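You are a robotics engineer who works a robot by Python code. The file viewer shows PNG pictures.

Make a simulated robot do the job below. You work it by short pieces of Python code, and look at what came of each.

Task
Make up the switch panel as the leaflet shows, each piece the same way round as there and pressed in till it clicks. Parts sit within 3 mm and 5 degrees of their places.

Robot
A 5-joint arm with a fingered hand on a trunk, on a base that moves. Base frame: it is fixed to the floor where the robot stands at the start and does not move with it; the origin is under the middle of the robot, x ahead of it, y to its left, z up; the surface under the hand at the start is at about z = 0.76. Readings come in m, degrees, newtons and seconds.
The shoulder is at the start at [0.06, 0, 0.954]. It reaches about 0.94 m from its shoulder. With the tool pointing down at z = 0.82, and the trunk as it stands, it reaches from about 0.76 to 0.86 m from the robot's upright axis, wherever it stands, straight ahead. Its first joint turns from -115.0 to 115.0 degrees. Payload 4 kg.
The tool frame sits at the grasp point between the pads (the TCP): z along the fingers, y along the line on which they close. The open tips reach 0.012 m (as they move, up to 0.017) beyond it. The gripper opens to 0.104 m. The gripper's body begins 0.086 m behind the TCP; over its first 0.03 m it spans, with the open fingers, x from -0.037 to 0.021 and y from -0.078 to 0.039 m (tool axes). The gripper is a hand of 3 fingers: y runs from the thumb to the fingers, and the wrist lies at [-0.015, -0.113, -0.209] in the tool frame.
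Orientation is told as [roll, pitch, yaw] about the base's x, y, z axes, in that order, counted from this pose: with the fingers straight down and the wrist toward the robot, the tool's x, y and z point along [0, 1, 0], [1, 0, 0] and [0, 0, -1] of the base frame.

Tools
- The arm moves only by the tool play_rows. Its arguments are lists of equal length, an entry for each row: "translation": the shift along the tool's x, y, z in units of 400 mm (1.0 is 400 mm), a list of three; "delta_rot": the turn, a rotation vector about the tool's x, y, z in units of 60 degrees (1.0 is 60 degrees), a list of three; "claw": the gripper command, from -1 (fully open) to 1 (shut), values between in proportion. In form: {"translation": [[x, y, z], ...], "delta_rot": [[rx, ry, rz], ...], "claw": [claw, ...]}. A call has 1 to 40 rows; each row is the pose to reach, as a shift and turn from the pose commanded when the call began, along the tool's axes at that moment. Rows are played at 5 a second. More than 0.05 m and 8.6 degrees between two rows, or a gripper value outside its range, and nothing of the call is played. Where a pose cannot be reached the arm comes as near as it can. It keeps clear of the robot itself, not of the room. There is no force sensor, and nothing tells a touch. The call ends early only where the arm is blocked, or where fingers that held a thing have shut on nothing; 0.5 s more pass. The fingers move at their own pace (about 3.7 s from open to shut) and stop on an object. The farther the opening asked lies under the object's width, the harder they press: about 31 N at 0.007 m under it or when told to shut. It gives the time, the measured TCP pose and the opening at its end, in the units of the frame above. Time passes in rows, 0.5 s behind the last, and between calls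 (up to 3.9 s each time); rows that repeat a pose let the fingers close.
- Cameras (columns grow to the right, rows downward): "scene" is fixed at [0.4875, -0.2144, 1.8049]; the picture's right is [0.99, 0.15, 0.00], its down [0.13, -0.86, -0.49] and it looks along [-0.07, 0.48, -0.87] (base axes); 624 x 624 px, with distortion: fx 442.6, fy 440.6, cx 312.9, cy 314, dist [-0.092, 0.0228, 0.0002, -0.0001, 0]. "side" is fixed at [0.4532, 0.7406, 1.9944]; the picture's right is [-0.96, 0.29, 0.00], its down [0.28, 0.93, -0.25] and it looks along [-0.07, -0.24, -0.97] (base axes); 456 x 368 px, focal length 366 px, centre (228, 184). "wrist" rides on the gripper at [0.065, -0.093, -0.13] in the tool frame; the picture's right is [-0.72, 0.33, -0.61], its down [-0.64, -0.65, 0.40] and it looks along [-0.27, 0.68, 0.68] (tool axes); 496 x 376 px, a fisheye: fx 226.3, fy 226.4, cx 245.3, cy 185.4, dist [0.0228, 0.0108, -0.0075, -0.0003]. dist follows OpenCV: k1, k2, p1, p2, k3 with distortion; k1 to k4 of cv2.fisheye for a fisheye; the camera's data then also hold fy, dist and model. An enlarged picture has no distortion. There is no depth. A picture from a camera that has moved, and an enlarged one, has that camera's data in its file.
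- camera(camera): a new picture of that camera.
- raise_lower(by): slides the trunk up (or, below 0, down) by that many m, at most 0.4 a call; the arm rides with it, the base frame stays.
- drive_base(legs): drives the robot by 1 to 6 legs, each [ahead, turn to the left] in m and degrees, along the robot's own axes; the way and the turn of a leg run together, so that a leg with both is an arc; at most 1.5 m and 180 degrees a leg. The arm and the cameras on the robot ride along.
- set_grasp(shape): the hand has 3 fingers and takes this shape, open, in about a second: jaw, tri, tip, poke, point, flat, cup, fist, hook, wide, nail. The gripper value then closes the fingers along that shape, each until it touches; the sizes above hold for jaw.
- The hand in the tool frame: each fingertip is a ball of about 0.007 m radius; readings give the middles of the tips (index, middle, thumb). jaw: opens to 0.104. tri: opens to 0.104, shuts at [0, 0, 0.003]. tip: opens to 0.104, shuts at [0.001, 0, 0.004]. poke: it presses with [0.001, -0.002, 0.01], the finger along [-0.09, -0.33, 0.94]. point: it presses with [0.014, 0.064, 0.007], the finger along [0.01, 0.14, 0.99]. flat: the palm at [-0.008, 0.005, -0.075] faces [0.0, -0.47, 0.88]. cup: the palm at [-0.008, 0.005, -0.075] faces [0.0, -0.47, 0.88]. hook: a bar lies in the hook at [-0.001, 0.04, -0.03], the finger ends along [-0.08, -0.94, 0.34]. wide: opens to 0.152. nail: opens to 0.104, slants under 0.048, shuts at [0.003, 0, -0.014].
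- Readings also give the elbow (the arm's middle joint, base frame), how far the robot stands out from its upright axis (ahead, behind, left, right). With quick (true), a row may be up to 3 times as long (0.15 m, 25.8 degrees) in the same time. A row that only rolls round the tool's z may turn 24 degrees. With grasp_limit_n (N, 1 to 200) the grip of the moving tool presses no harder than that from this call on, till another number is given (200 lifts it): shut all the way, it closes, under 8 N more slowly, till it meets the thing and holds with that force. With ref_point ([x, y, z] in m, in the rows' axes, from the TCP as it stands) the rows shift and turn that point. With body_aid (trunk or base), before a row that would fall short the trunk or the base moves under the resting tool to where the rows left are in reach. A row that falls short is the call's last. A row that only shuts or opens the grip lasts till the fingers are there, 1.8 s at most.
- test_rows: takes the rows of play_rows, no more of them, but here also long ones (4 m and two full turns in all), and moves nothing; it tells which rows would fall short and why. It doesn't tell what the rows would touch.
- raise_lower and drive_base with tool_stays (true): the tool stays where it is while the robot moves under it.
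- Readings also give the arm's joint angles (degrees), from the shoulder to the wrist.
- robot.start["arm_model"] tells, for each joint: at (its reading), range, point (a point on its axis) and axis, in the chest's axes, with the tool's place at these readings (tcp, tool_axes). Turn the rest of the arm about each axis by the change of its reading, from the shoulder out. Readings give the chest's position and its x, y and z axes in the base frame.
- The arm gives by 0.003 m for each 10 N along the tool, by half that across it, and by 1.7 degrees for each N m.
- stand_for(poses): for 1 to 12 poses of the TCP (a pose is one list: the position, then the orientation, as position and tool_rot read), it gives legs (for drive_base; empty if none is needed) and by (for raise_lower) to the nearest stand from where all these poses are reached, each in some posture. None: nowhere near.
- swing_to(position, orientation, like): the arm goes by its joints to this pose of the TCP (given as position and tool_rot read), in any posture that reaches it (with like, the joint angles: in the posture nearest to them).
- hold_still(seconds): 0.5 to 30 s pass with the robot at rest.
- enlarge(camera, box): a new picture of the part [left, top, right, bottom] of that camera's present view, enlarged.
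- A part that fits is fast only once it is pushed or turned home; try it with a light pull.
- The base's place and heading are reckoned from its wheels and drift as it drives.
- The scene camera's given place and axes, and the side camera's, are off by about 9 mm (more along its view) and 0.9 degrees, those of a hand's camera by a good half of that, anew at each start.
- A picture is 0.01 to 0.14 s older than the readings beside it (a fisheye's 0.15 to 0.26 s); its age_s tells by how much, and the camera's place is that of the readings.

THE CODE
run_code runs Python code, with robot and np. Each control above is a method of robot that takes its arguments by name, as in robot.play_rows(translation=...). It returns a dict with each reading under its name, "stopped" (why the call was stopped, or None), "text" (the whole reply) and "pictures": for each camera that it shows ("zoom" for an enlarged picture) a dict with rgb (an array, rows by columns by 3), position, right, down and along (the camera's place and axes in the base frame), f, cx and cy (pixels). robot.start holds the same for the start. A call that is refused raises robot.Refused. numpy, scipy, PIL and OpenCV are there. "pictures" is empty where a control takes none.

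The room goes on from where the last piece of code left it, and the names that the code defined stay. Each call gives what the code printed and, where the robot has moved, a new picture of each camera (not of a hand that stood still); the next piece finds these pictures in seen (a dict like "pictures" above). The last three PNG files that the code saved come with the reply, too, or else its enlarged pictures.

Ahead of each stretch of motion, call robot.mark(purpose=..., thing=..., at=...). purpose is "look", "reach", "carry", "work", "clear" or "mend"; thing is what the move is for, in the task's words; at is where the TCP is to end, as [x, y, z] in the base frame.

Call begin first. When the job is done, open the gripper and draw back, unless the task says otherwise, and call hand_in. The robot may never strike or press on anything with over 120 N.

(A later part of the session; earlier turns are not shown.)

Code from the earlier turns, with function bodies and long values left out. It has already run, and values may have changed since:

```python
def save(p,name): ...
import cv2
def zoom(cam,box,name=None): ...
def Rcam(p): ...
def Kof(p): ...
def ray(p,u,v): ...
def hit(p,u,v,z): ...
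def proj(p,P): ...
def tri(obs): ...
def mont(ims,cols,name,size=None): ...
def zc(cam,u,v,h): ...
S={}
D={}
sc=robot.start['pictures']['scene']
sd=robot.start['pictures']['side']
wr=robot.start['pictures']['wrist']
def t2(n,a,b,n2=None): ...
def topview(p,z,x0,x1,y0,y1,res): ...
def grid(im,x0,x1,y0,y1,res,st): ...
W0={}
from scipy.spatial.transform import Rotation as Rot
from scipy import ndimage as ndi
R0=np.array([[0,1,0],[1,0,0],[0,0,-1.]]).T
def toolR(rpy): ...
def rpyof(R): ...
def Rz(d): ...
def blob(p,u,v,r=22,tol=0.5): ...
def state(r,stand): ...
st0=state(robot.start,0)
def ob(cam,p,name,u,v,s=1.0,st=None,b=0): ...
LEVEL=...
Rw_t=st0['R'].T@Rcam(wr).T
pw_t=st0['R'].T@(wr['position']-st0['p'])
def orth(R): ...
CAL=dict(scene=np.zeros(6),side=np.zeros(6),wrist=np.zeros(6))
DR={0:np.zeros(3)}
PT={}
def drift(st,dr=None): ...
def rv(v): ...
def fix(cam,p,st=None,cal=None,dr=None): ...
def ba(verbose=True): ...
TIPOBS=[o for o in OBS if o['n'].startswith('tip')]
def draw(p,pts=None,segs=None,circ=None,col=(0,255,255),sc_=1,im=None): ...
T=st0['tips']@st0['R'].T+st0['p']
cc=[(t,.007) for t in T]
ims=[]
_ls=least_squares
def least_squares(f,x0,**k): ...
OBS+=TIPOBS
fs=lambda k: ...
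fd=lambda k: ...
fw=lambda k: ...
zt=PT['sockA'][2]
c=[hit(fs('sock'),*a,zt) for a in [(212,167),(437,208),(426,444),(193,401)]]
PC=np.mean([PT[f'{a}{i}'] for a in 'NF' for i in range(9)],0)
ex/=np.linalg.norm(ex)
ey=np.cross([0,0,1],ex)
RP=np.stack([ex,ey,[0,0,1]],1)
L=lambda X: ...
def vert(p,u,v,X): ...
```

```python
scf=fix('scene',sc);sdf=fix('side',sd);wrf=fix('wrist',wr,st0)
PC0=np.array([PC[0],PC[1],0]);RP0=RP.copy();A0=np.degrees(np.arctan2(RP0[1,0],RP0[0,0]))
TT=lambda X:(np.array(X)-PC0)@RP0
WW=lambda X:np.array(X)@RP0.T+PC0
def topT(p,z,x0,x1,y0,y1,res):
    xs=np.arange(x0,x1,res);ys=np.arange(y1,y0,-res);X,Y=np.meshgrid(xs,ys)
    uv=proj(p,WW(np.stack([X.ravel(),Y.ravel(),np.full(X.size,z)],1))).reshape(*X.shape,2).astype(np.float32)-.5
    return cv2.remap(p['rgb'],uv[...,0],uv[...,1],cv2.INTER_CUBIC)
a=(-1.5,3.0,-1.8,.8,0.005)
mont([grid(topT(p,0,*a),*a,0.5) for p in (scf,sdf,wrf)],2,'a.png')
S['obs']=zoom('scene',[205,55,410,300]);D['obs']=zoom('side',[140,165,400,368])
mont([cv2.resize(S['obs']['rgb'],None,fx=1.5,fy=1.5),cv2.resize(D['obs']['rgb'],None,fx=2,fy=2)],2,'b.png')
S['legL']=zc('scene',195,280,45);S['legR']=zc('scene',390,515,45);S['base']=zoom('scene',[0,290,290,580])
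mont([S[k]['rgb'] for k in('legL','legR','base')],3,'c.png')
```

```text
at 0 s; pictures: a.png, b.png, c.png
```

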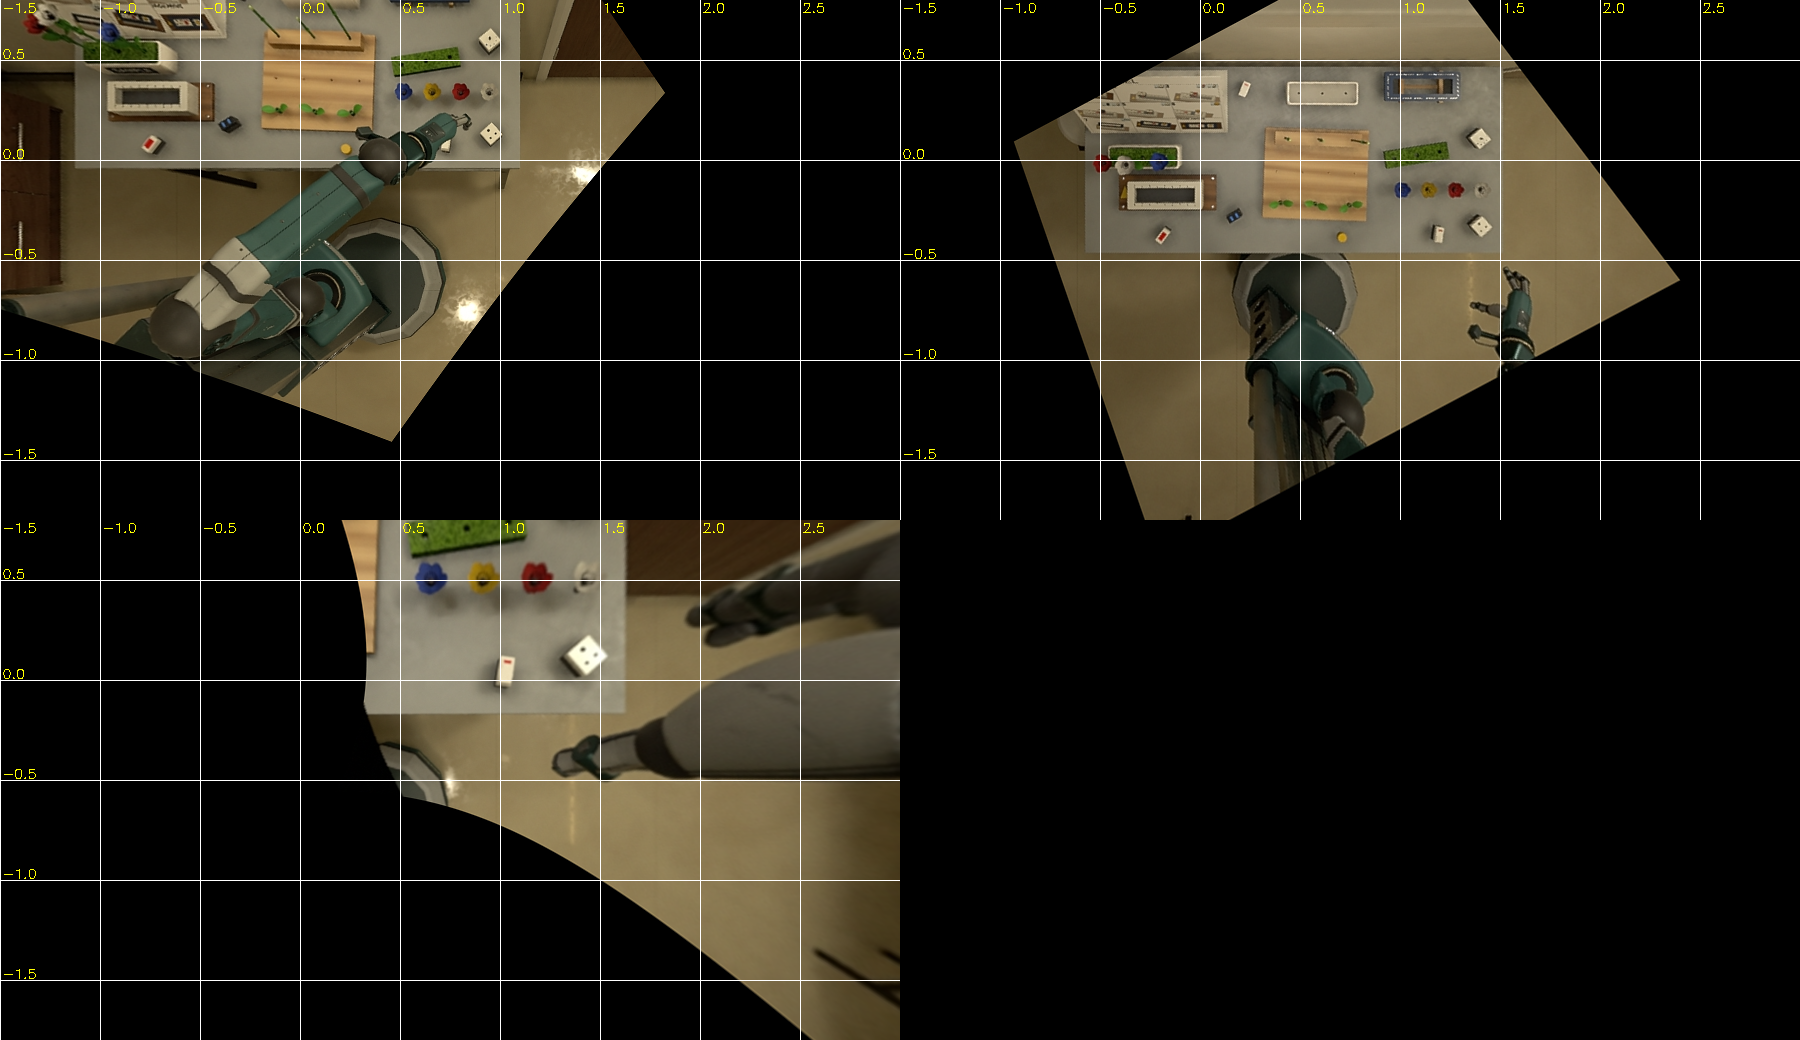

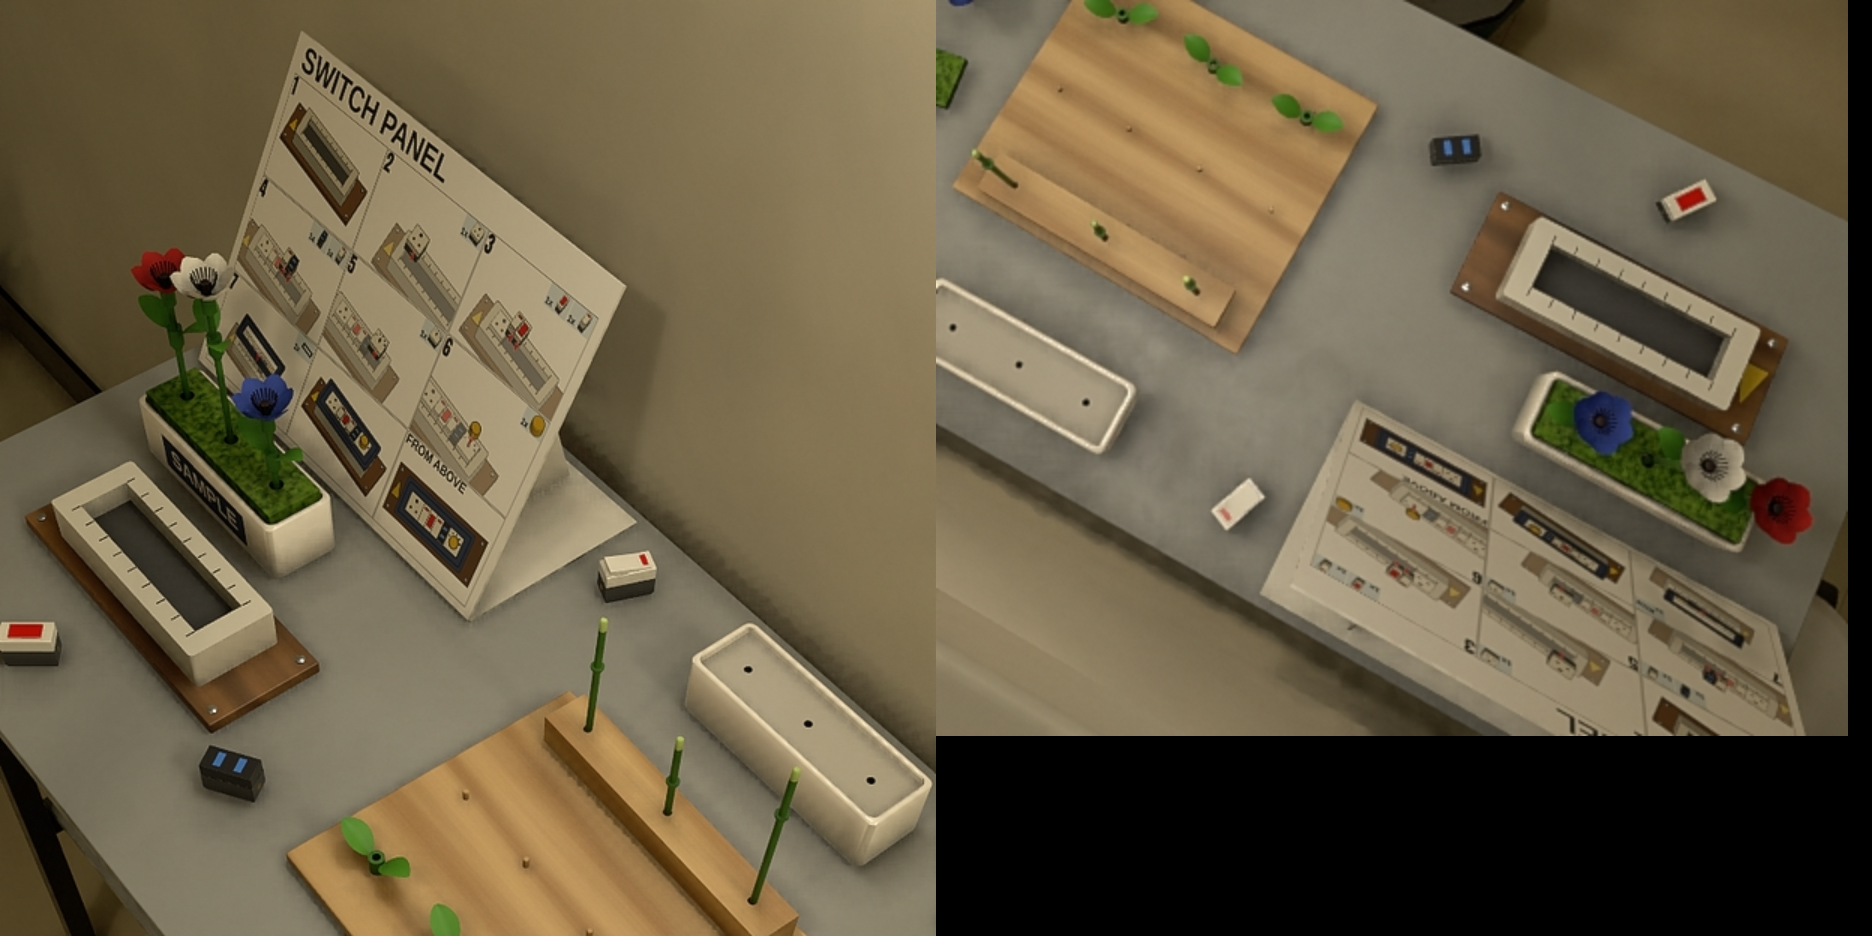

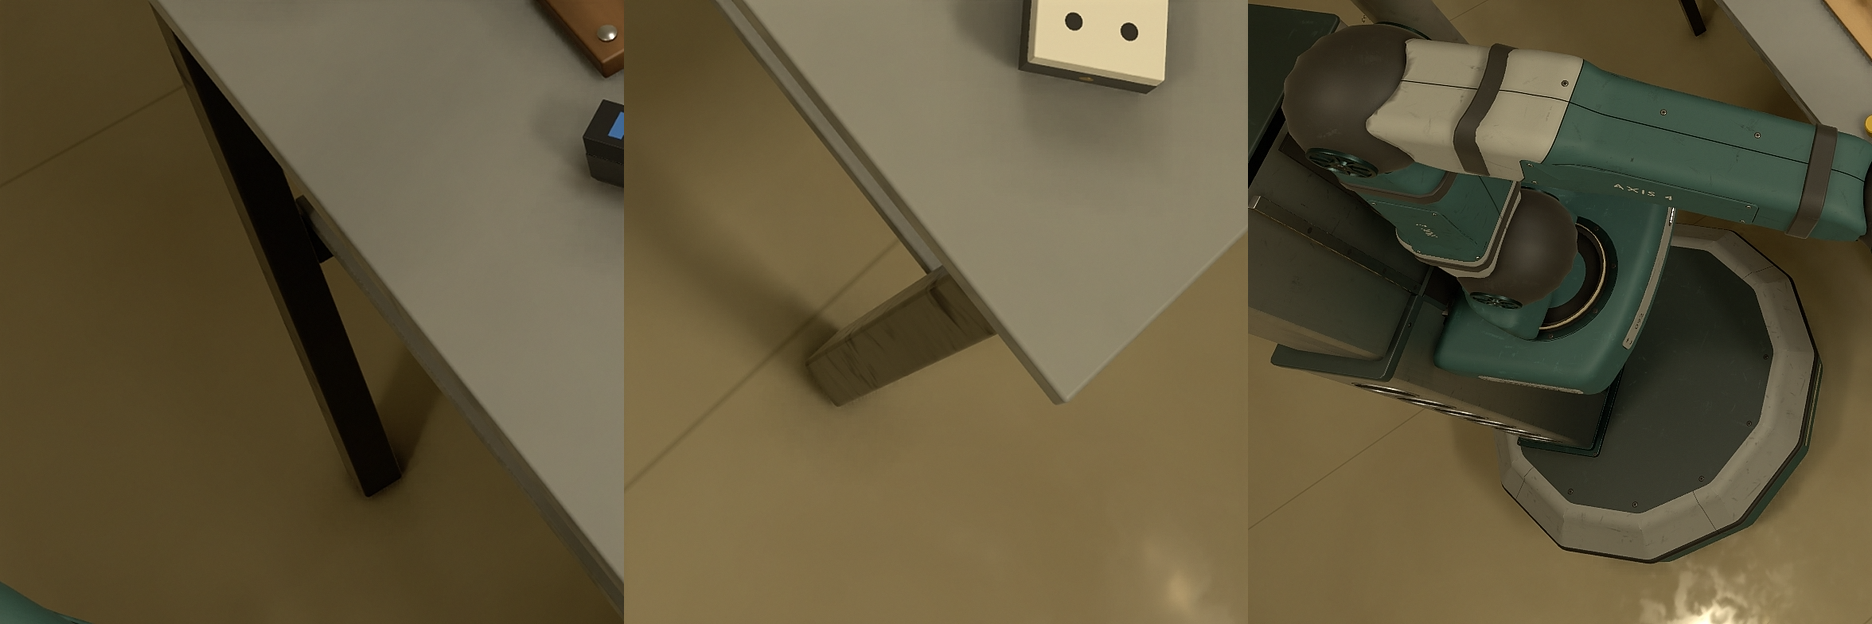

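```python
def to(a,b): 
    X,e=tri([(fs('obs'),a[0]/1.5,a[1]/1.5),(fd('obs'),(b[0]-936)/2,b[1]/2)]); return TT(X),e[0]
for n,a,b in [('blue',(266,398),(1602,420)),('white',(203,279),(1712,466)),('redf',(162,274),(1781,509)),('stem1',(604,620),(1186,279)),('stem2',(680,739),(1095,223)),('stem3',(796,770),(975,152)),('leafBR',(470,619),(1357,401)),('leafTR',(627,287),(1292,585)),('standBack',(636,522),(1262,594)),('holeMid',(231,438),(1648,461)),('leafpair',(376,857),(1307,116)),('wleaf',(221,318),(1658,436)),('bleaf',(303,453),(1545,412))]: print(n,*to(a,b))
print('leafTL',TT(hit(fs('obs'),302/1.5,31/1.5,to((627,287),(1292,585))[0][2])))
print('planter',TT(hit(fs('obs'),278/1.5,577/1.5,.765)),TT(hit(fs('obs'),334/1.5,545/1.5,.765)))
print('legL',TT(hit(fs('legL'),368,497,0)),TT(hit(fs('legL'),402,477,0)))
print('legR',TT(hit(fs('legR'),838-624,406,0)),TT(hit(fs('legR'),806-624,363,0)))
print('base',[hit(fs('base'),u-1248,v,0.1)[:2] for u,v in [(1502,490),(1563,548),(1660,562),(1748,523),(1812,445),(1820,365),(1790,275),(1735,230)]])
print('chest',[hit(fs('base'),u-1248,v,0.82)[:2] for u,v in [(1436,362),(1600,392),(1675,205)]])
for n,a,b in [('b',(381.5,360),(146.5,153)),('y',(404,383),(127,143)),('r',(427,409),(107.5,132)),('w',(451,434),(89.5,123))]: print(n,TT(tri([(scf,*a),(sdf,*b)])[0]))
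def quad(p,cs,z):
    c=np.array([TT(hit(p,*a,z)) for a in cs]) # order: up-left, up-right, down-right, down-left
    up=c[0]+c[1]-c[2]-c[3]; rt=c[1]+c[2]-c[0]-c[3]
    return c.mean(0),np.degrees(np.arctan2(up[1],up[0])).round(2),np.degrees(np.arctan2(rt[1],rt[0])).round(2)+90,np.linalg.norm(up)/2,np.linalg.norm(rt)/2
print('sock',quad(fs('sock'),[(212,167),(437,208),(426,444),(193,401)],zt))
print('dim',quad(fs('dim'),[(1066-624,420),(850-624,380),(854-624,183),(1064-624,223)],zt))
print('sw1',quad(fd('sw1'),[(1075.5-912,200),(1115-912,251),(1216.5-912,164),(1176-912,112)][::1],zt))
print('sw2',quad(fw('sw2'),[(1226-992,151.5),(1315.5-992,154),(1312-992,320),(1217-992,323)],zt))
print('red',quad(fs('red'),[(403,877-624),(393,939-624),(223,939-624),(234,877-624)],zt))
print('usb',quad(fs('usb'),[(1031-624,893-624),(998-624,959-624),(830-624,910-624),(866-624,846-624)],zt))
c=np.array([TT(hit(fs(k),u/1.5,v/1.5,.7876)) for k,u,v in [('fL',459,242),('fR',1644-936,476),('fR',1448-936,643),('fL',259,395)]]);print('frame',c,c.mean(0))
# wrist camera body in the tool frame
S['cam']=zc('scene',316,368,30);D['cam']=zc('side',145,25,24)
mont([S['cam']['rgb'],cv2.resize(D['cam']['rgb'],None,fx=2,fy=2)],2,'a.png')
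S['fl']=zc('scene',243,155,46);D['fl']=zc('side',350,290,36)
mont([cv2.resize(S['fl']['rgb'],None,fx=1.5,fy=1.5),cv2.resize(D['fl']['rgb'],None,fx=2,fy=2)],2,'b.png')
```

```text
blue [0.0105 0.1145 0.9204] 0.0006
white [-0.0612  0.1142  0.9864] 0.0004
redf [-0.1321  0.1137  0.9497] 0.0001
stem1 [0.3602 0.1733 0.9267] 0.0001
stem2 [0.4564 0.1659 0.8915] 0.0006
stem3 [0.5595 0.1667 0.9611] 0.0001
leafBR [0.1822 0.186  0.7662] 0.0013
leafTR [0.1821 0.3353 1.023 ] 0.0012
standBack [0.1807 0.3754 0.7632] 0.0004
holeMid [-0.0604  0.1148  0.8299] 0.0002
leafpair [ 0.3457 -0.0291  0.7889] 0.0
wleaf [-0.0225  0.1086  0.9761] 0.0045
bleaf [0.0451 0.1246 0.8828] 0.0014
leafTL [-0.2367  0.3334  1.023 ]
planter [0.042  0.0852 0.765 ] [0.0407 0.1456 0.765 ]
legL [-0.2192 -0.1414  0.    ] [-0.2187 -0.114   0.    ]
legR [ 1.0176 -0.1414  0.    ] [ 0.9898 -0.141   0.    ]
base [array([-0.2291, -0.2075]), array([-0.0956, -0.278 ]), array([ 0.0718, -0.2762]), array([ 0.2047, -0.2003]), array([ 0.2895, -0.0655]), array([0.2781, 0.0703]), array([0.1888, 0.2276]), array([0.0616, 0.3017])]
chest [array([-0.0419, -0.1003]), array([ 0.1415, -0.1062]), array([0.1645, 0.1058])]
b [0.705  0.0151 0.808 ]
y [0.7834 0.0162 0.8089]
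r [0.8646 0.0137 0.8095]
w [0.9409 0.0151 0.8071]
sock (array([ 0.9492, -0.098 ,  0.7932]), np.float64(131.47), np.float64(131.89), np.float64(0.044361152019971366), np.float64(0.04427671533377978))
dim (array([0.9457, 0.167 , 0.7932]), np.float64(-49.96), np.float64(-49.360000000000014), np.float64(0.044158769175032433), np.float64(0.04420686955683592))
sw1 (array([0.2363, 0.3156, 0.7932]), np.float64(67.7), np.float64(247.33), np.float64(0.044389562088654286), np.float64(0.021485756667052144))
sw2 (array([ 0.8221, -0.1227,  0.7932]), np.float64(81.4), np.float64(80.88), np.float64(0.044211134884667734), np.float64(0.021795099837280483))
red (array([-0.0102, -0.1268,  0.7932]), np.float64(52.27), np.float64(52.73), np.float64(0.044168618044316175), np.float64(0.021327792771289673))
usb (array([ 0.2053, -0.0684,  0.7932]), np.float64(32.86), np.float64(32.98), np.float64(0.044017407413821895), np.float64(0.02094553468399819))
frame [[0.6845 0.3475 0.7876]
 [0.865  0.3473 0.7876]
 [0.8651 0.3017 0.7876]
 [0.6847 0.3014 0.7876]] [0.7749 0.3245 0.7876]
at 0 s; pictures: a.png, b.png
```

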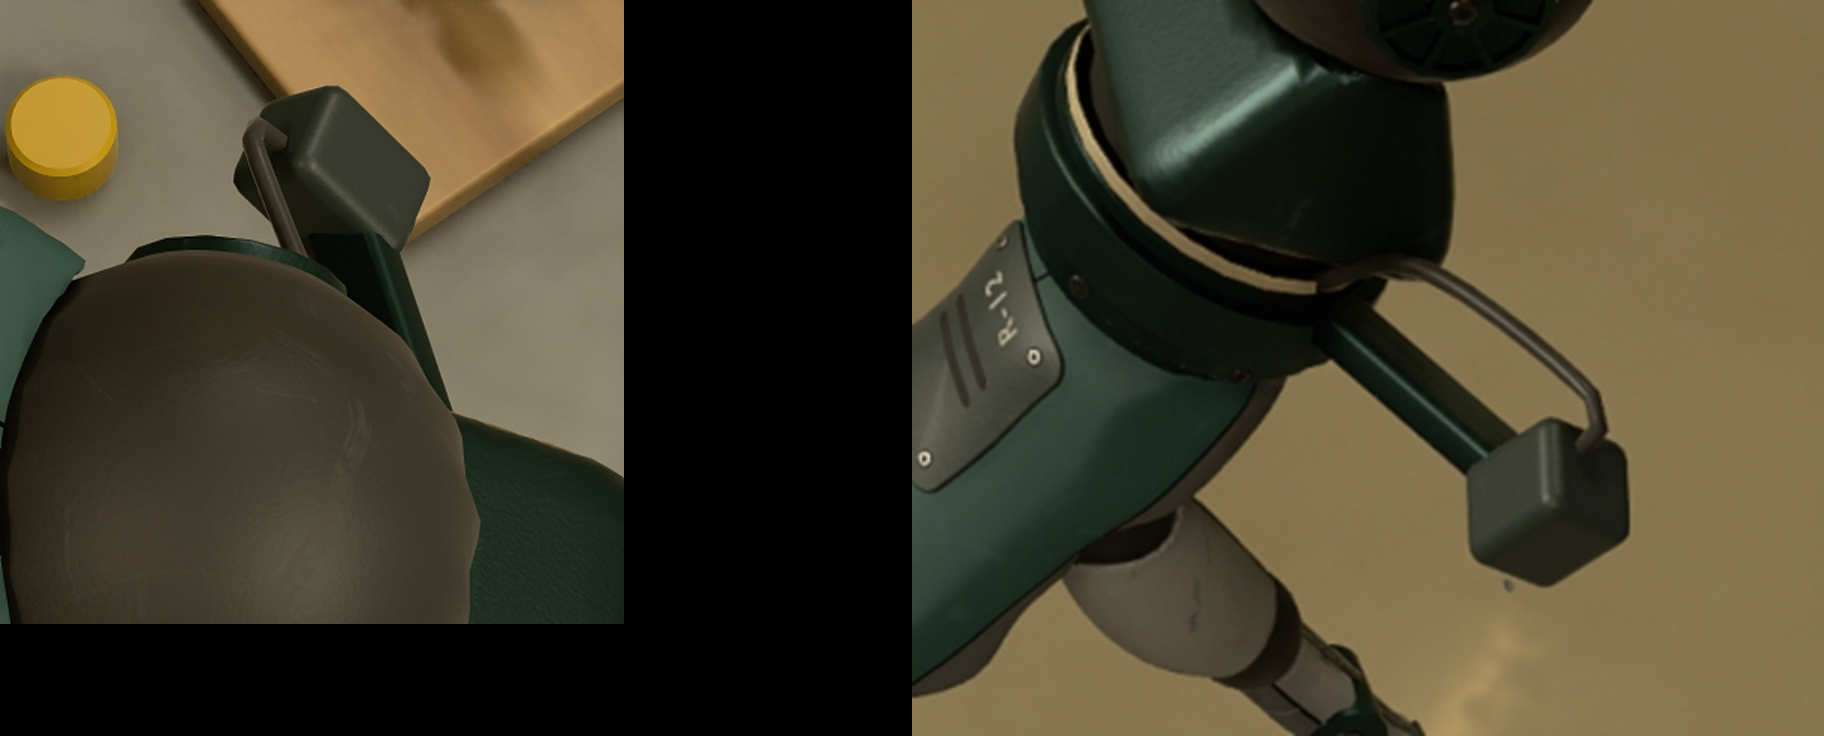

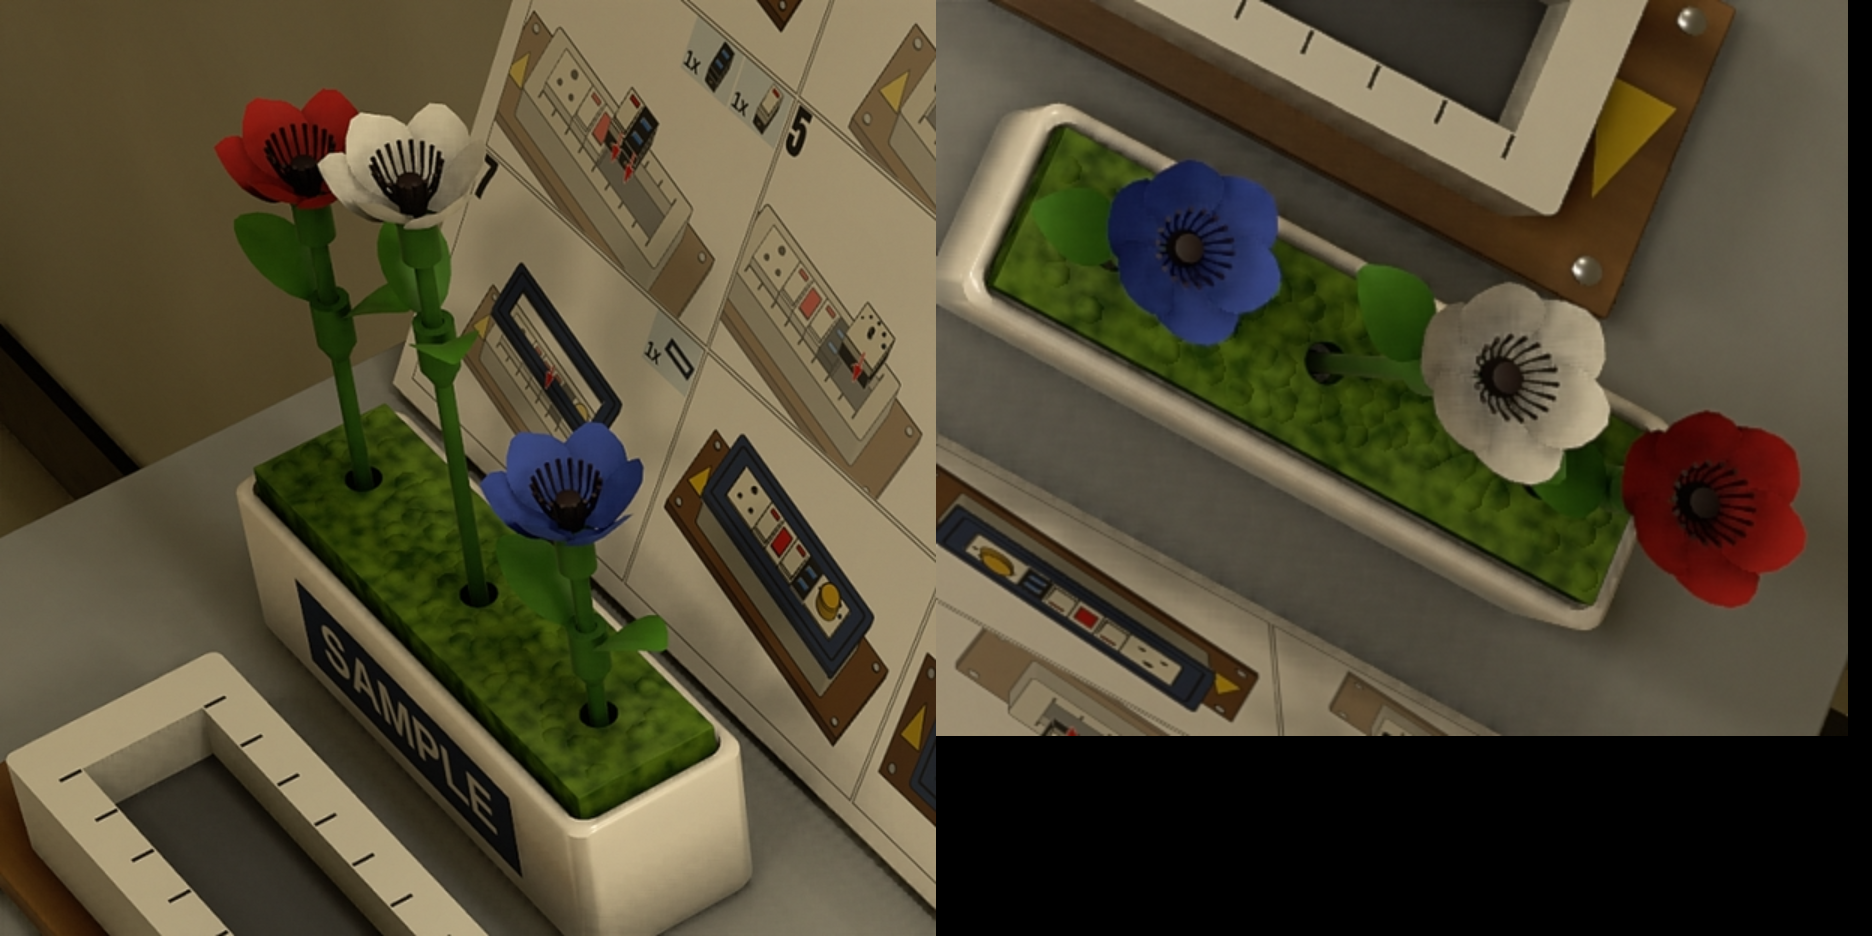

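```python
am=robot.start['arm_model']; AT=np.array(am['at']);AP=np.array(am['point']);AX=np.array(am['axis']);TCP0=np.array(am['tcp']);RT0=orth(np.array(am['tool_axes']).T);RNG=np.array(am['range'])
def fk(q,pts=False):
    R=np.eye(3);t=np.zeros(3);J=[]
    for i in range(7):
        J.append(R@AP[i]+t)
        if np.any(AX[i]):
            Ri=rv(AX[i]/np.linalg.norm(AX[i])*np.radians(q[i]-AT[i])); t=R@(AP[i]-Ri@AP[i])+t; R=R@Ri
    return (R@TCP0+t,R@RT0,J) if pts else (R@TCP0+t,R@RT0)
camB=st0['R'].T@(tri([(fs('cam'),333,168),(fd('cam'),(1548-912)/2,251)])[0]-st0['p']);print('cam body',camB)
ZC=0.9542
def fkT(q,B,pts=False):
    p,R,J=fk(q,True);Rb=Rz(B[2]);o=np.array([B[0],B[1],ZC]); 
    return (Rb@p+o,Rb@R,[Rb@j+o for j in J]) if pts else (Rb@p+o,Rb@R)
def ik(P,th,roll,B,off=np.zeros(3),q0=None):
    # point off (tool frame) at P, pitch sum th, roll
    mk=lambda x:np.array([x[0],x[1],0,x[2],0,th-x[1]-x[2],roll])
    def f(x): p,R=fkT(mk(x),B); return (p+R@off-P)*1e3
    d=Rz(-B[2])@(np.array(P)-[B[0],B[1],0])
    x0=[-np.degrees(np.arctan2(d[1],d[0]-.06)),25,95] if q0 is None else [q0[0],q0[1],q0[3]]
    s=_ls(f,x0,method='lm'); q=mk(s.x)
    if np.abs(s.fun).max()>.05: print('IK short',P,s.fun)
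    return q
def throll(g,flip=0):
    # pitch sum and roll at which tool-frame vector g points straight down
    g=np.array(g,float);g/=np.linalg.norm(g)
    f=lambda x:(fk([0,0,0,100,0,x[0]-100,x[1]])[1]@g-[0,0,-1])*1e3
    return _ls(f,[217,flip*165] if flip else [143,0],method='lm').x
def yawT(R): return np.degrees(np.arctan2(R[1,1],R[0,1]))
print(throll([0,0,1]),throll([np.sin(.4),0,np.cos(.4)]),throll([np.sin(.12),0,np.cos(.12)],1),throll([-np.sin(.12),0,np.cos(.12)],1))
ZT=0.765
def hand_spheres(w):
    h=w/2+.007
    s=[([.006,h,.006],.009),([-.011,h,.007],.009),([0,-h,.005],.009),([.010,h+.004,-.012],.011),([-.014,h+.004,-.012],.011),([.012,h*.7+.021,-.03],.012),([-.017,h*.7+.021,-.03],.012),([.008,.03,-.06],.016),([-.018,.03,-.06],.014),
       ([0,-h-.001,-.012],.011),([0,-h*.6-.018,-.035],.013),([0,-.04,-.06],.019),([-.008,0,-.085],.032),([-.01,-.035,-.11],.036),([-.015,-.06,-.14],.047),([-.015,-.085,-.175],.045),([-.015,-.113,-.209],.05),(camB,.021),((camB+[-.015,-.065,-.15])/2,.02)]
    return np.array([a for a,_ in s],float),np.array([b for _,b in s])
def dseg(P,a,b):
    a=np.array(a);b=np.array(b);t=np.clip((P-a)@(b-a)/((b-a)@(b-a)+1e-12),0,1);return np.linalg.norm(P-a-np.outer(t,b-a),axis=1)
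def dbox(P,lo,hi): return np.linalg.norm(np.maximum(0,np.maximum(np.array(lo)-P,P-np.array(hi))),axis=1)
def clear(q,B,w):
    p,R,J=fkT(q,B,True);c,r=hand_spheres(w);P=c@R.T+p
    P=np.vstack([P,np.linspace(J[3],J[5],8)]);r=np.concatenate([r,np.full(8,.055)]);o={}
    e=np.array([0,.149,.257]);Ln=np.linalg.norm(e);e/=Ln;Q=P-[0,.186,.766];Q=np.stack([Q[:,0],Q@e,Q@np.cross([1,0,0],e)],1)
    o['leaflet']=np.minimum(dbox(Q,[-.24,0,-.004],[.183,Ln,0]),dseg(P,[.181,.375,.765],[.181,.29,.94]))
    o['flowers']=np.min([np.minimum(dseg(P,[x,.114,z],[x,.114,z+.012])-.027,dbox(P,[x-.04,.095,.83],[x+.04,.135,z])) for x,z in[(.0105,.92),(-.061,.986),(-.132,.95)]],0)
    o['planter']=dbox(P,[-.163,.083,.7],[.044,.147,.83])
    o['stems']=np.min([dseg(P,[x,y,.77],[x,y,z])-.006 for x,y,z in[(.36,.173,.927),(.456,.166,.892),(.56,.167,.961)]],0)
    o['heads']=np.min([dseg(P,[x,.015,.78],[x,.015,.81])-.026 for x in(.705,.783,.865,.941)],0)
    o['pot']=dbox(P,[.345,.285,.7],[.55,.355,.82]); o['wall']=.42-P[:,1]
    return {k:(v-r).min() for k,v in o.items()}
def near(c,lim=.04): return {k:round(float(v),3) for k,v in c.items() if v<lim}
def stand_for(P,yaw,th,roll,h,Y=None,r=None,off=np.zeros(3)):
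    p,R=fk([0,20,0,100,0,th-120,roll]); az=yaw-yawT(R); lat=(p+R@off)[1]
    u=np.array([np.cos(np.radians(az)),np.sin(np.radians(az))]);n=np.array([-u[1],u[0]]);hv=.06*np.array([np.cos(np.radians(h)),np.sin(np.radians(h))])
    b0=np.array(P[:2])-lat*n-hv
    if r is None: r=(b0[1]-Y)/u[1]
    return np.array([*(b0-r*u),h]),round(float(r),3),round(float(az),1)
def legclear(B): P=np.array([[B[0],B[1],0]]); return round(float(min(dbox(P,[-.247,-.143,0],[-.219,-.114,1])[0],dbox(P,[.99,-.143,0],[1.018,-.114,1])[0])-.326),3)
for tilt in (0,10,15,20,25,30):
    th,ro=throll([-np.sin(np.radians(tilt)),0,np.cos(np.radians(tilt))]);off=np.array([-.0025,0,.009])
    P=np.array([.2363,.3156,.788]);B,r,az=stand_for(P,67.5,th,ro,15,r=.77,off=off);q=ik(P,th,ro,B,off)
    P2=np.array([-.0335,0,.82]);B2,r2,az2=stand_for(P2,90,th,ro,15,Y=B[1],off=off)
    print(tilt,B,az,q.round(0),near(clear(q,B,.06)),legclear(B),'| place',B2,r2,az2)
# reach test near
print(robot.test_rows(translation=[[0,-.05/.4,.2/.4]],delta_rot=[[0,0,0]],claw=[-1])['text'])
```

```text
cam body [ 0.0683 -0.1034 -0.1471]
[143.0001  -0.0153] [137.3562 -35.1049] [217.5379 168.6709] [217.5375 191.3319]
0 [-0.1049 -0.4161 15.    ] 67.5 [-52.  59.   0.  51.   0.  33.  -0.] {'leaflet': 0.002} -0.03 | place [-0.079  -0.4161 15.    ] 0.401 90.0
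10 [ 0.074  -0.4632 15.    ] 80.5 [-65.  58.   0.  55.   0.  29.  16.] {'leaflet': 0.026} 0.108 | place [ 0.0357 -0.4632 15.    ] 0.465 103.0
15 [ 0.1586 -0.4702 15.    ] 86.4 [-71.  56.   0.  59.   0.  26.  24.] {'leaflet': 0.036} 0.174 | place [ 0.0943 -0.4702 15.    ] 0.49 108.9
20 [ 0.2357 -0.4684 15.    ] 91.9 [-77.  55.   0.  63.   0.  21.  31.] {} 0.233 | place [ 0.149  -0.4684 15.    ] 0.512 114.4
25 [ 0.3039 -0.4604 15.    ] 96.8 [-82.  54.   0.  67.   0.  16.  38.] {'stems': 0.028} 0.286 | place [ 0.198  -0.4604 15.    ] 0.53 119.3
30 [ 0.3626 -0.4485 15.    ] 101.1 [-86.  52.   0.  71.   0.  11.  44.] {'stems': 0.011} 0.331 | place [ 0.2405 -0.4485 15.    ] 0.544 123.6
every row is in reach
fingertips at the last pose, as now bent (base frame): [[0.572, 0.019, 0.816], [0.573, 0.002, 0.815], [0.455, 0.014, 0.817]]
at 0 s; pictures: scene, wrist, side
```

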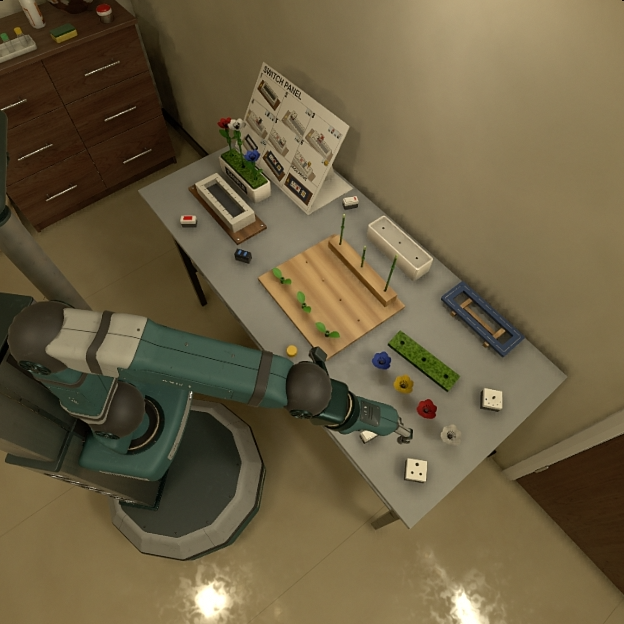

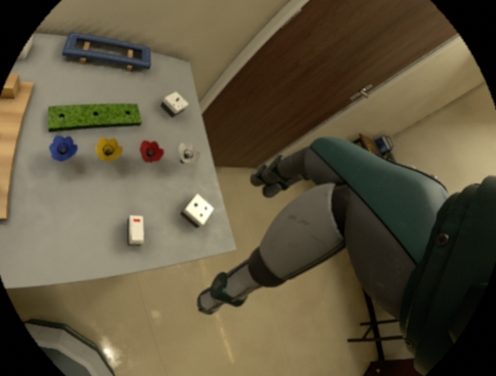

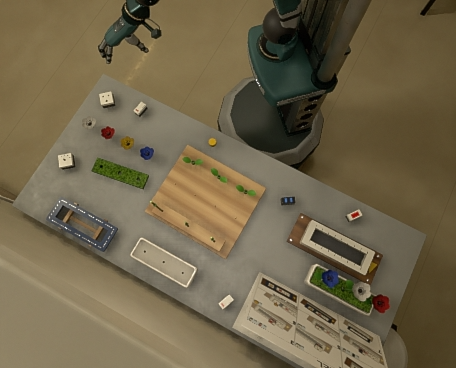

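```python
def arc(B,s,t,f=1.):
    s*=f;t*=f;h=np.radians(B[2]);a=np.radians(t);c=s*np.sinc(a/2/np.pi)
    return np.array([B[0]+c*np.cos(h+a/2),B[1]+c*np.sin(h+a/2),B[2]+t])
def roll_out(B,legs,n=10):
    o=[np.array(B,float)]
    for s,t in legs: b=o[-1]; o+=[arc(b,s,t,f) for f in np.linspace(0,1,n+1)[1:]]
    return np.array(o)
def plan_drive(B,G,fr=(.5,.5)):
    d=np.array(G[:2])-B[:2];hm=np.radians((B[2]+G[2])/2);s0=np.linalg.norm(d)*np.sign(d@[np.cos(hm),np.sin(hm)])
    mk=lambda x:[[x[0]*fr[0],x[1]]]+([[x[0]*fr[1],0]] if len(fr)==3 else [])+[[x[0]*fr[-1],G[2]-B[2]-x[1]]]
    s=_ls(lambda x:(roll_out(B,mk(x),1)[-1]-G)[:2]*1e3,[s0,0.]); return [[round(float(a),4),round(float(b),2)] for a,b in mk(s.x)]
def check_drive(B,legs,q,w=.1):
    pa=roll_out(B,legs);cs=[clear(q,b,w) for b in pa];tp=np.array([fkT(q,b)[0] for b in pa])
    print('legs',legs,'end',pa[-1],'leg clr',min(legclear(b) for b in pa),'Y',pa[:,1].min().round(3),pa[:,1].max().round(3),'tcpY max',tp[:,1].max().round(3),near({k:min(c[k] for c in cs) for k in cs[0]},.06))
STAND=0; last=robot.start
def baseT(r=None,stand=None):
    r=r or last; b=np.array(r['robot x, y, heading']); d=DR[STAND if stand is None else stand]
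    return np.array([*TT([b[0]+d[0],b[1]+d[1],0])[:2],b[2]+np.degrees(d[2])-A0])
def show(r): print({k:r[k] for k in('stopped','time_s','position','tool_rot','gripper_width','fingertips','joint angles','robot x, y, heading','chest position')})
def drive(legs):
    global STAND,last
    s_old=state(last,STAND); last=robot.drive_base(legs=legs)
    Rd,td=drift(s_old); b=np.array([*last['robot x, y, heading'][:2],0]); 
    DR[STAND+1]=np.array([*(Rd@b+td-b)[:2],DR[STAND][2]]); STAND+=1
    show(last); print('base T',baseT())
def mark(pu,th,PT_): robot.mark(purpose=pu,thing=th,at=[round(float(x),4) for x in WW(PT_)])
OFF=np.array([-.0025,0,.009])
B=baseT();print(B)
G,r_,az=stand_for([.9492,-.098,.788],131.7,143,0,26,Y=-.52,off=OFF);print(G,r_,az)
legs=plan_drive(B,G);check_drive(B,legs,AT)
mark('reach','socket',fkT(AT,G)[0])
drive(legs)
print(last['text'])
```

```text
[ 0.4468 -0.5882 44.2424]
[ 1.2646 -0.52   26.    ] 0.541 131.7
legs [[0.4319, -69.69], [0.4319, 51.45]] end [ 1.2647 -0.52   26.0024] leg clr 0.079 Y -0.588 -0.488 tcpY max -0.185 {}
{'stopped': None, 'time_s': 6.3, 'position': [1.1841, -0.6868, 1.0196], 'tool_rot': [-0.1, 0.0, -18.3], 'gripper_width': 0.1037, 'fingertips': [[0.0059, 0.0576, 0.0034], [-0.0109, 0.0593, 0.0051], [-0.0004, -0.0588, 0.0022]], 'joint angles': [0.1, 0.5, 0.0, 105.9, 0.0, 36.6, -0.1], 'robot x, y, heading': [0.6424, -0.5251, -18.3], 'chest position': [0.6418, -0.5237, 0.9533]}
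base T [ 1.2739 -0.5129 26.0424]
time_s: 6.3
position: [1.1841, -0.6868, 1.0196]
tool_rot: [-0.1, 0.0, -18.3]
gripper_width: 0.1037
shape: jaw
fingertips: [[0.0059, 0.0576, 0.0034], [-0.0109, 0.0593, 0.0051], [-0.0004, -0.0588, 0.0022]]
joint angles: [0.1, 0.5, 0.0, 105.9, 0.0, 36.6, -0.1]
elbow: [0.7417, -0.5558, 1.2919]
trunk travel left (down, up): [-0.467, 0.523]
robot x, y, heading: [0.6424, -0.5251, -18.3]
stands out: [0.64, 0.286, 0.326, 0.326]
chest position: [0.6418, -0.5237, 0.9533]
chest axes: [[0.9496, -0.3135, -0.0001], [0.3135, 0.9496, -0.0001], [0.0001, 0.0001, 1.0]]
cut short: leg 1
at 6 s; pictures: scene, wrist, side
```

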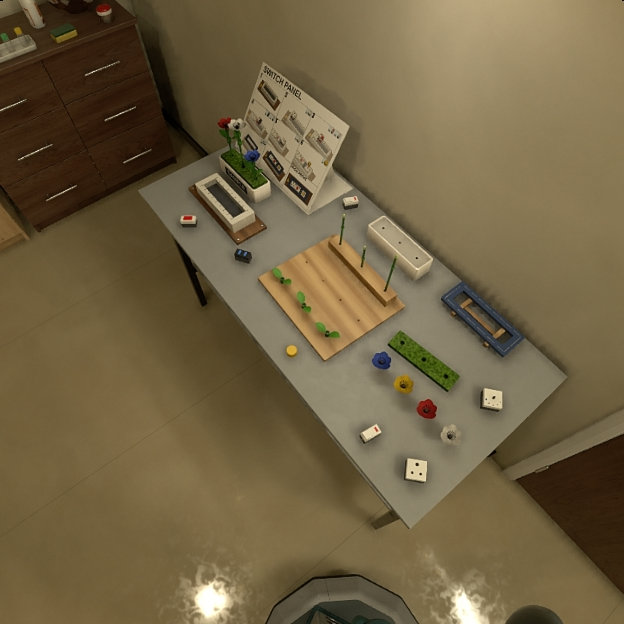

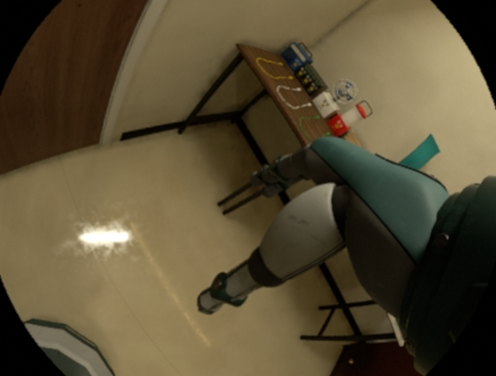

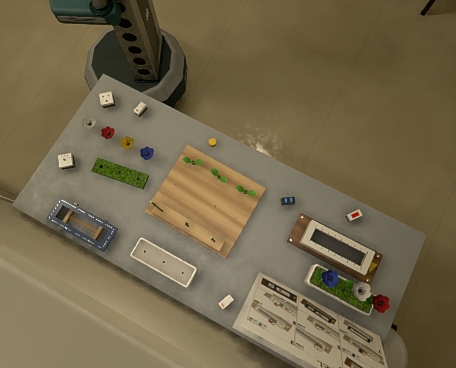

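```python
S['sw2']=zc('scene',371,433,26)
QC=AT.copy(); WC=.104
claw=lambda w:float(np.clip(1-2*w/.104,-1,1))
def rows_of(qs,ws,q0=None):
    p0,Rr=fk(QC if q0 is None else q0);T=[];Dl=[]
    for q in qs:
        p,R=fk(q);T.append((Rr.T@(p-p0)/.4).tolist());Dl.append((Rot.from_matrix(Rr.T@R).as_rotvec(degrees=True)/60).tolist())
    return dict(translation=T,delta_rot=Dl,claw=[claw(w) for w in ws])
def resample(path,dl=.04,da=7.5,nmin=2,ramp=3):
    path=np.array(path);P=[fk(q) for q in path]
    s=np.concatenate([[0],np.cumsum([max(np.linalg.norm(b[0]-a[0])/dl,np.degrees(Rot.from_matrix(a[1].T@b[1]).magnitude())/da,1e-9) for a,b in zip(P[:-1],P[1:])])])
    n=nmin
    while True:
        i=np.arange(n);v=np.minimum(1,np.minimum(i+1,n-i)/ramp)
        if v.sum()>=s[-1]: break
        n+=1
    t=np.cumsum(v)/v.sum()*s[-1]
    return [np.array([np.interp(x,s,path[:,k]) for k in range(7)]) for x in t]
def bez(cs,n=40):
    from math import comb
    cs=np.array(cs,float);m=len(cs)-1;t=np.linspace(0,1,n)[:,None]
    return sum(comb(m,k)*t**k*(1-t)**(m-k)*cs[k] for k in range(m+1))
def cart(xs,B,off=OFF):
    q=QC;o=[]
    for x in xs: q=ik(x[:3],x[3],x[4],B,off,q);o.append(q)
    return o
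def xof(q,B,off=OFF): p,R=fkT(q,B);return np.array([*(p+R@off),q[1]+q[3]+q[5],q[6]])
def check(qs,B,w):
    cs=[clear(q,B,w) for q in qs];qs=np.array(qs);m=[0,1,3,5,6]
    print(len(qs),'rows; clearance',near({k:min(c[k] for c in cs) for k in cs[0]}),'joint margin',np.minimum(qs-RNG[:,0],RNG[:,1]-qs).min(0)[m].round(0))
def play(qs,w=None,quiet=False,**k):
    global QC,WC,last
    n=len(qs); ws=[WC]*n if w is None else (list(w) if np.ndim(w) else [w]*n)
    rows=rows_of(qs,ws); t=robot.test_rows(**rows)['text']
    if 'every row is in reach' not in t: print(t); raise RuntimeError('test')
    last=robot.play_rows(**rows,**k); QC=np.array(qs[-1]);WC=ws[-1]
    if not quiet: show(last)
    ex_=last['text'].split('chest axes')[1].split('\n')[1:]
    if ex_: print(ex_)
    if last['stopped']: raise RuntimeError(last['stopped'])
B=baseT();P=np.array([.9492,-.098,.835])
q1=ik(P,143,0,B,OFF);qa=ik(P+[0,0,.12],143,0,B,OFF);print(q1,yawT(fkT(q1,B)[1]))
qs=resample(bez([QC,qa,q1]),dl=.047);check(qs,B,.07)
mark('reach','socket',fkT(q1,B)[0]);play(qs,.064)
```

```text
[-106.8736   18.2907    0.      114.1157    0.       10.5936    0.    ] 132.91283326221787
24 rows; clearance {} joint margin [  5.  19.  33.  79. 172.]
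would fall short: row 23, 24 (row 23: the arm would meet the robot's body; short by 0.021 m and 2.0 degrees; the last pose is in reach with the trunk moved by 0.25 m; with body_aid the robot looks for a place from which the rows are in reach)
fingertips at the last pose, as now bent (base frame): [[0.694, 0.059, 0.841], [0.711, 0.059, 0.84], [0.698, -0.058, 0.842]]
Traceback (most recent call last):
  File "code15", line 45, in <module>
    mark('reach','socket',fkT(q1,B)[0]);play(qs,.064)
                                        ~~~~^^^^^^^^^
  File "code15", line 36, in play
    if 'every row is in reach' not in t: print(t); raise RuntimeError('test')
                                                   ^^^^^^^^^^^^^^^^^^^^^^^^^^
RuntimeError: test
at 6 s; pictures: scene, wrist, side, 062_zoom.png
```

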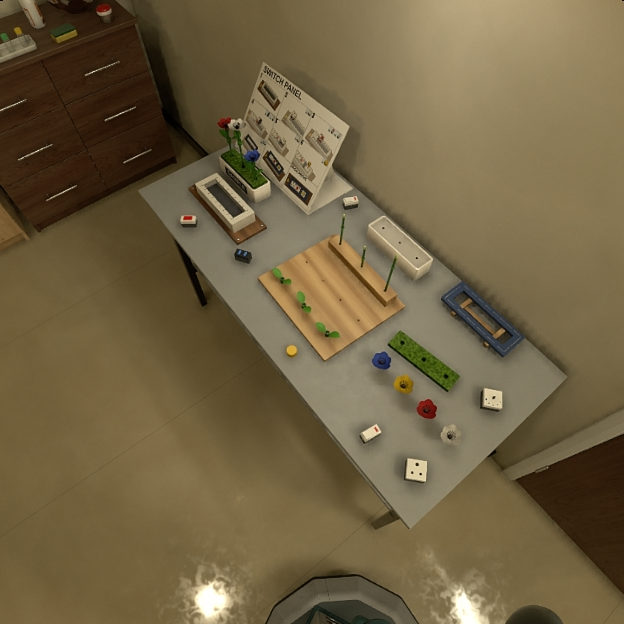

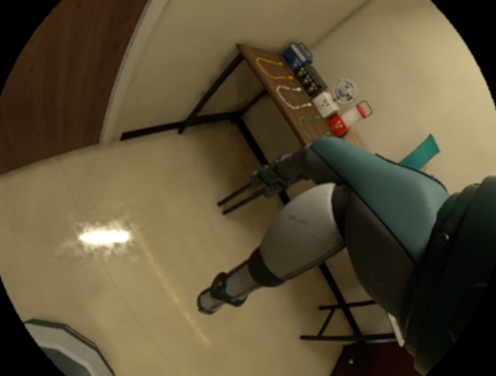

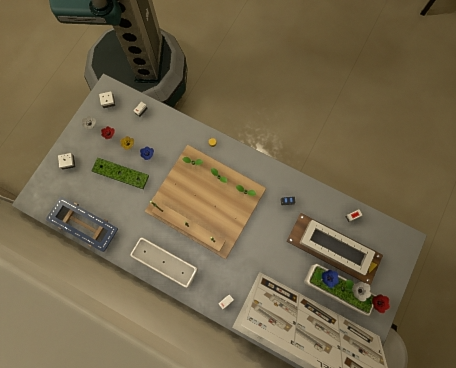

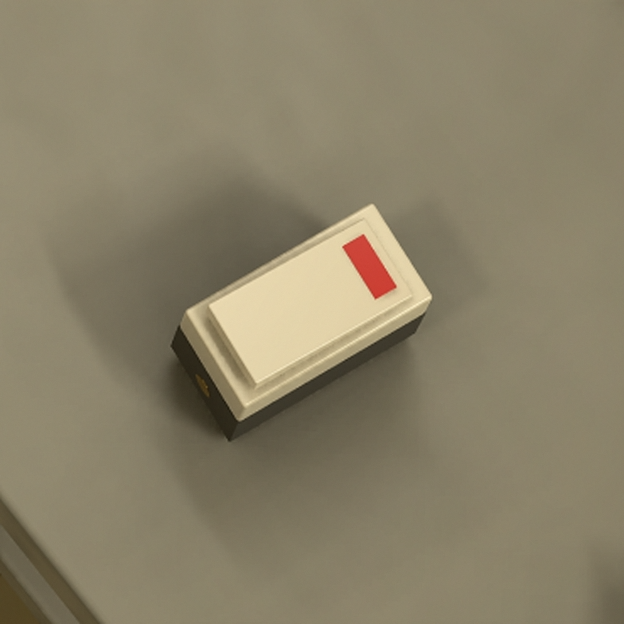

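```python
def testq(qs):
    t=robot.test_rows(**rows_of(qs,[WC]*len(qs)))['text'];return t.split('\n')[0][:150]
Z0=ZC
for dz in (0.04,.08,.12,.16,.2):
    ZC=Z0+dz
    for z_ in (.835,.88):
        q=ik([.9492,-.098,z_],143,0,B,OFF);qm=q.copy();qm[0]=-80
        print(dz,z_,q.round(0),testq(list(np.linspace(QC,qm,8)[1:])+list(np.linspace(qm,q,8)[1:])))
    print('   far',ik([0,0.32,.788],143,0,np.array([-.06,-.44,0]),OFF).round(0))
ZC=Z0
```

```text
0.04 0.835 [-107.   23.    0.  116.    0.    5.    0.] would fall short: row 14 (row 14: the arm would meet the robot's body; short by 0.033 m and 4.0 degrees; the last pose is in reach with the trunk move
0.04 0.88 [-107.   18.    0.  114.    0.   11.    0.] would fall short: row 14 (row 14: the arm would meet the robot's body; short by 0.028 m and 3.0 degrees; the last pose is in reach with the trunk move
   far [-89.  60.   0.  57.   0.  26.   0.]
0.08 0.835 [-107.   28.    0.  116.    0.   -1.    0.] would fall short: row 14 (row 14: the arm would meet the robot's body; short by 0.033 m and 4.0 degrees; the last pose is in reach with the trunk move
0.08 0.88 [-107.   22.    0.  115.    0.    5.    0.] would fall short: row 14 (row 14: the arm would meet the robot's body; short by 0.033 m and 4.0 degrees; the last pose is in reach with the trunk move
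   far [-89.  64.   0.  56.   0.  23.   0.]
0.12 0.835 [-107.   33.    0.  116.    0.   -6.    0.] would fall short: row 14 (row 14: the arm would meet the robot's body; short by 0.033 m and 4.0 degrees; the last pose is in reach with the trunk move
0.12 0.88 [-107.   27.    0.  116.    0.   -0.    0.] would fall short: row 14 (row 14: the arm would meet the robot's body; short by 0.033 m and 4.0 degrees; the last pose is in reach with the trunk move
   far [-89.  68.   0.  55.   0.  20.   0.]
0.16 0.835 [-107.   39.    0.  116.    0.  -11.    0.] would fall short: row 14 (row 14: the arm would meet the robot's body; short by 0.033 m and 4.0 degrees; the last pose is in reach with the trunk move
0.16 0.88 [-107.   32.    0.  116.    0.   -6.    0.] would fall short: row 14 (row 14: the arm would meet the robot's body; short by 0.033 m and 4.0 degrees; the last pose is in reach with the trunk move
   far [-89.  73.   0.  52.   0.  18.   0.]
0.2 0.835 [-107.   45.    0.  114.    0.  -16.    0.] would fall short: row 14 (row 14: the arm would meet the robot's body; short by 0.021 m and 2.0 degrees; the last pose is in reach with the trunk move
0.2 0.88 [-107.   38.    0.  116.    0.  -11.    0.] would fall short: row 14 (row 14: the arm would meet the robot's body; short by 0.033 m and 4.0 degrees; the last pose is in reach with the trunk move
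   far [-89.  78.   0.  49.   0.  16.   0.]
at 6 s; pictures: scene, wrist, side
```

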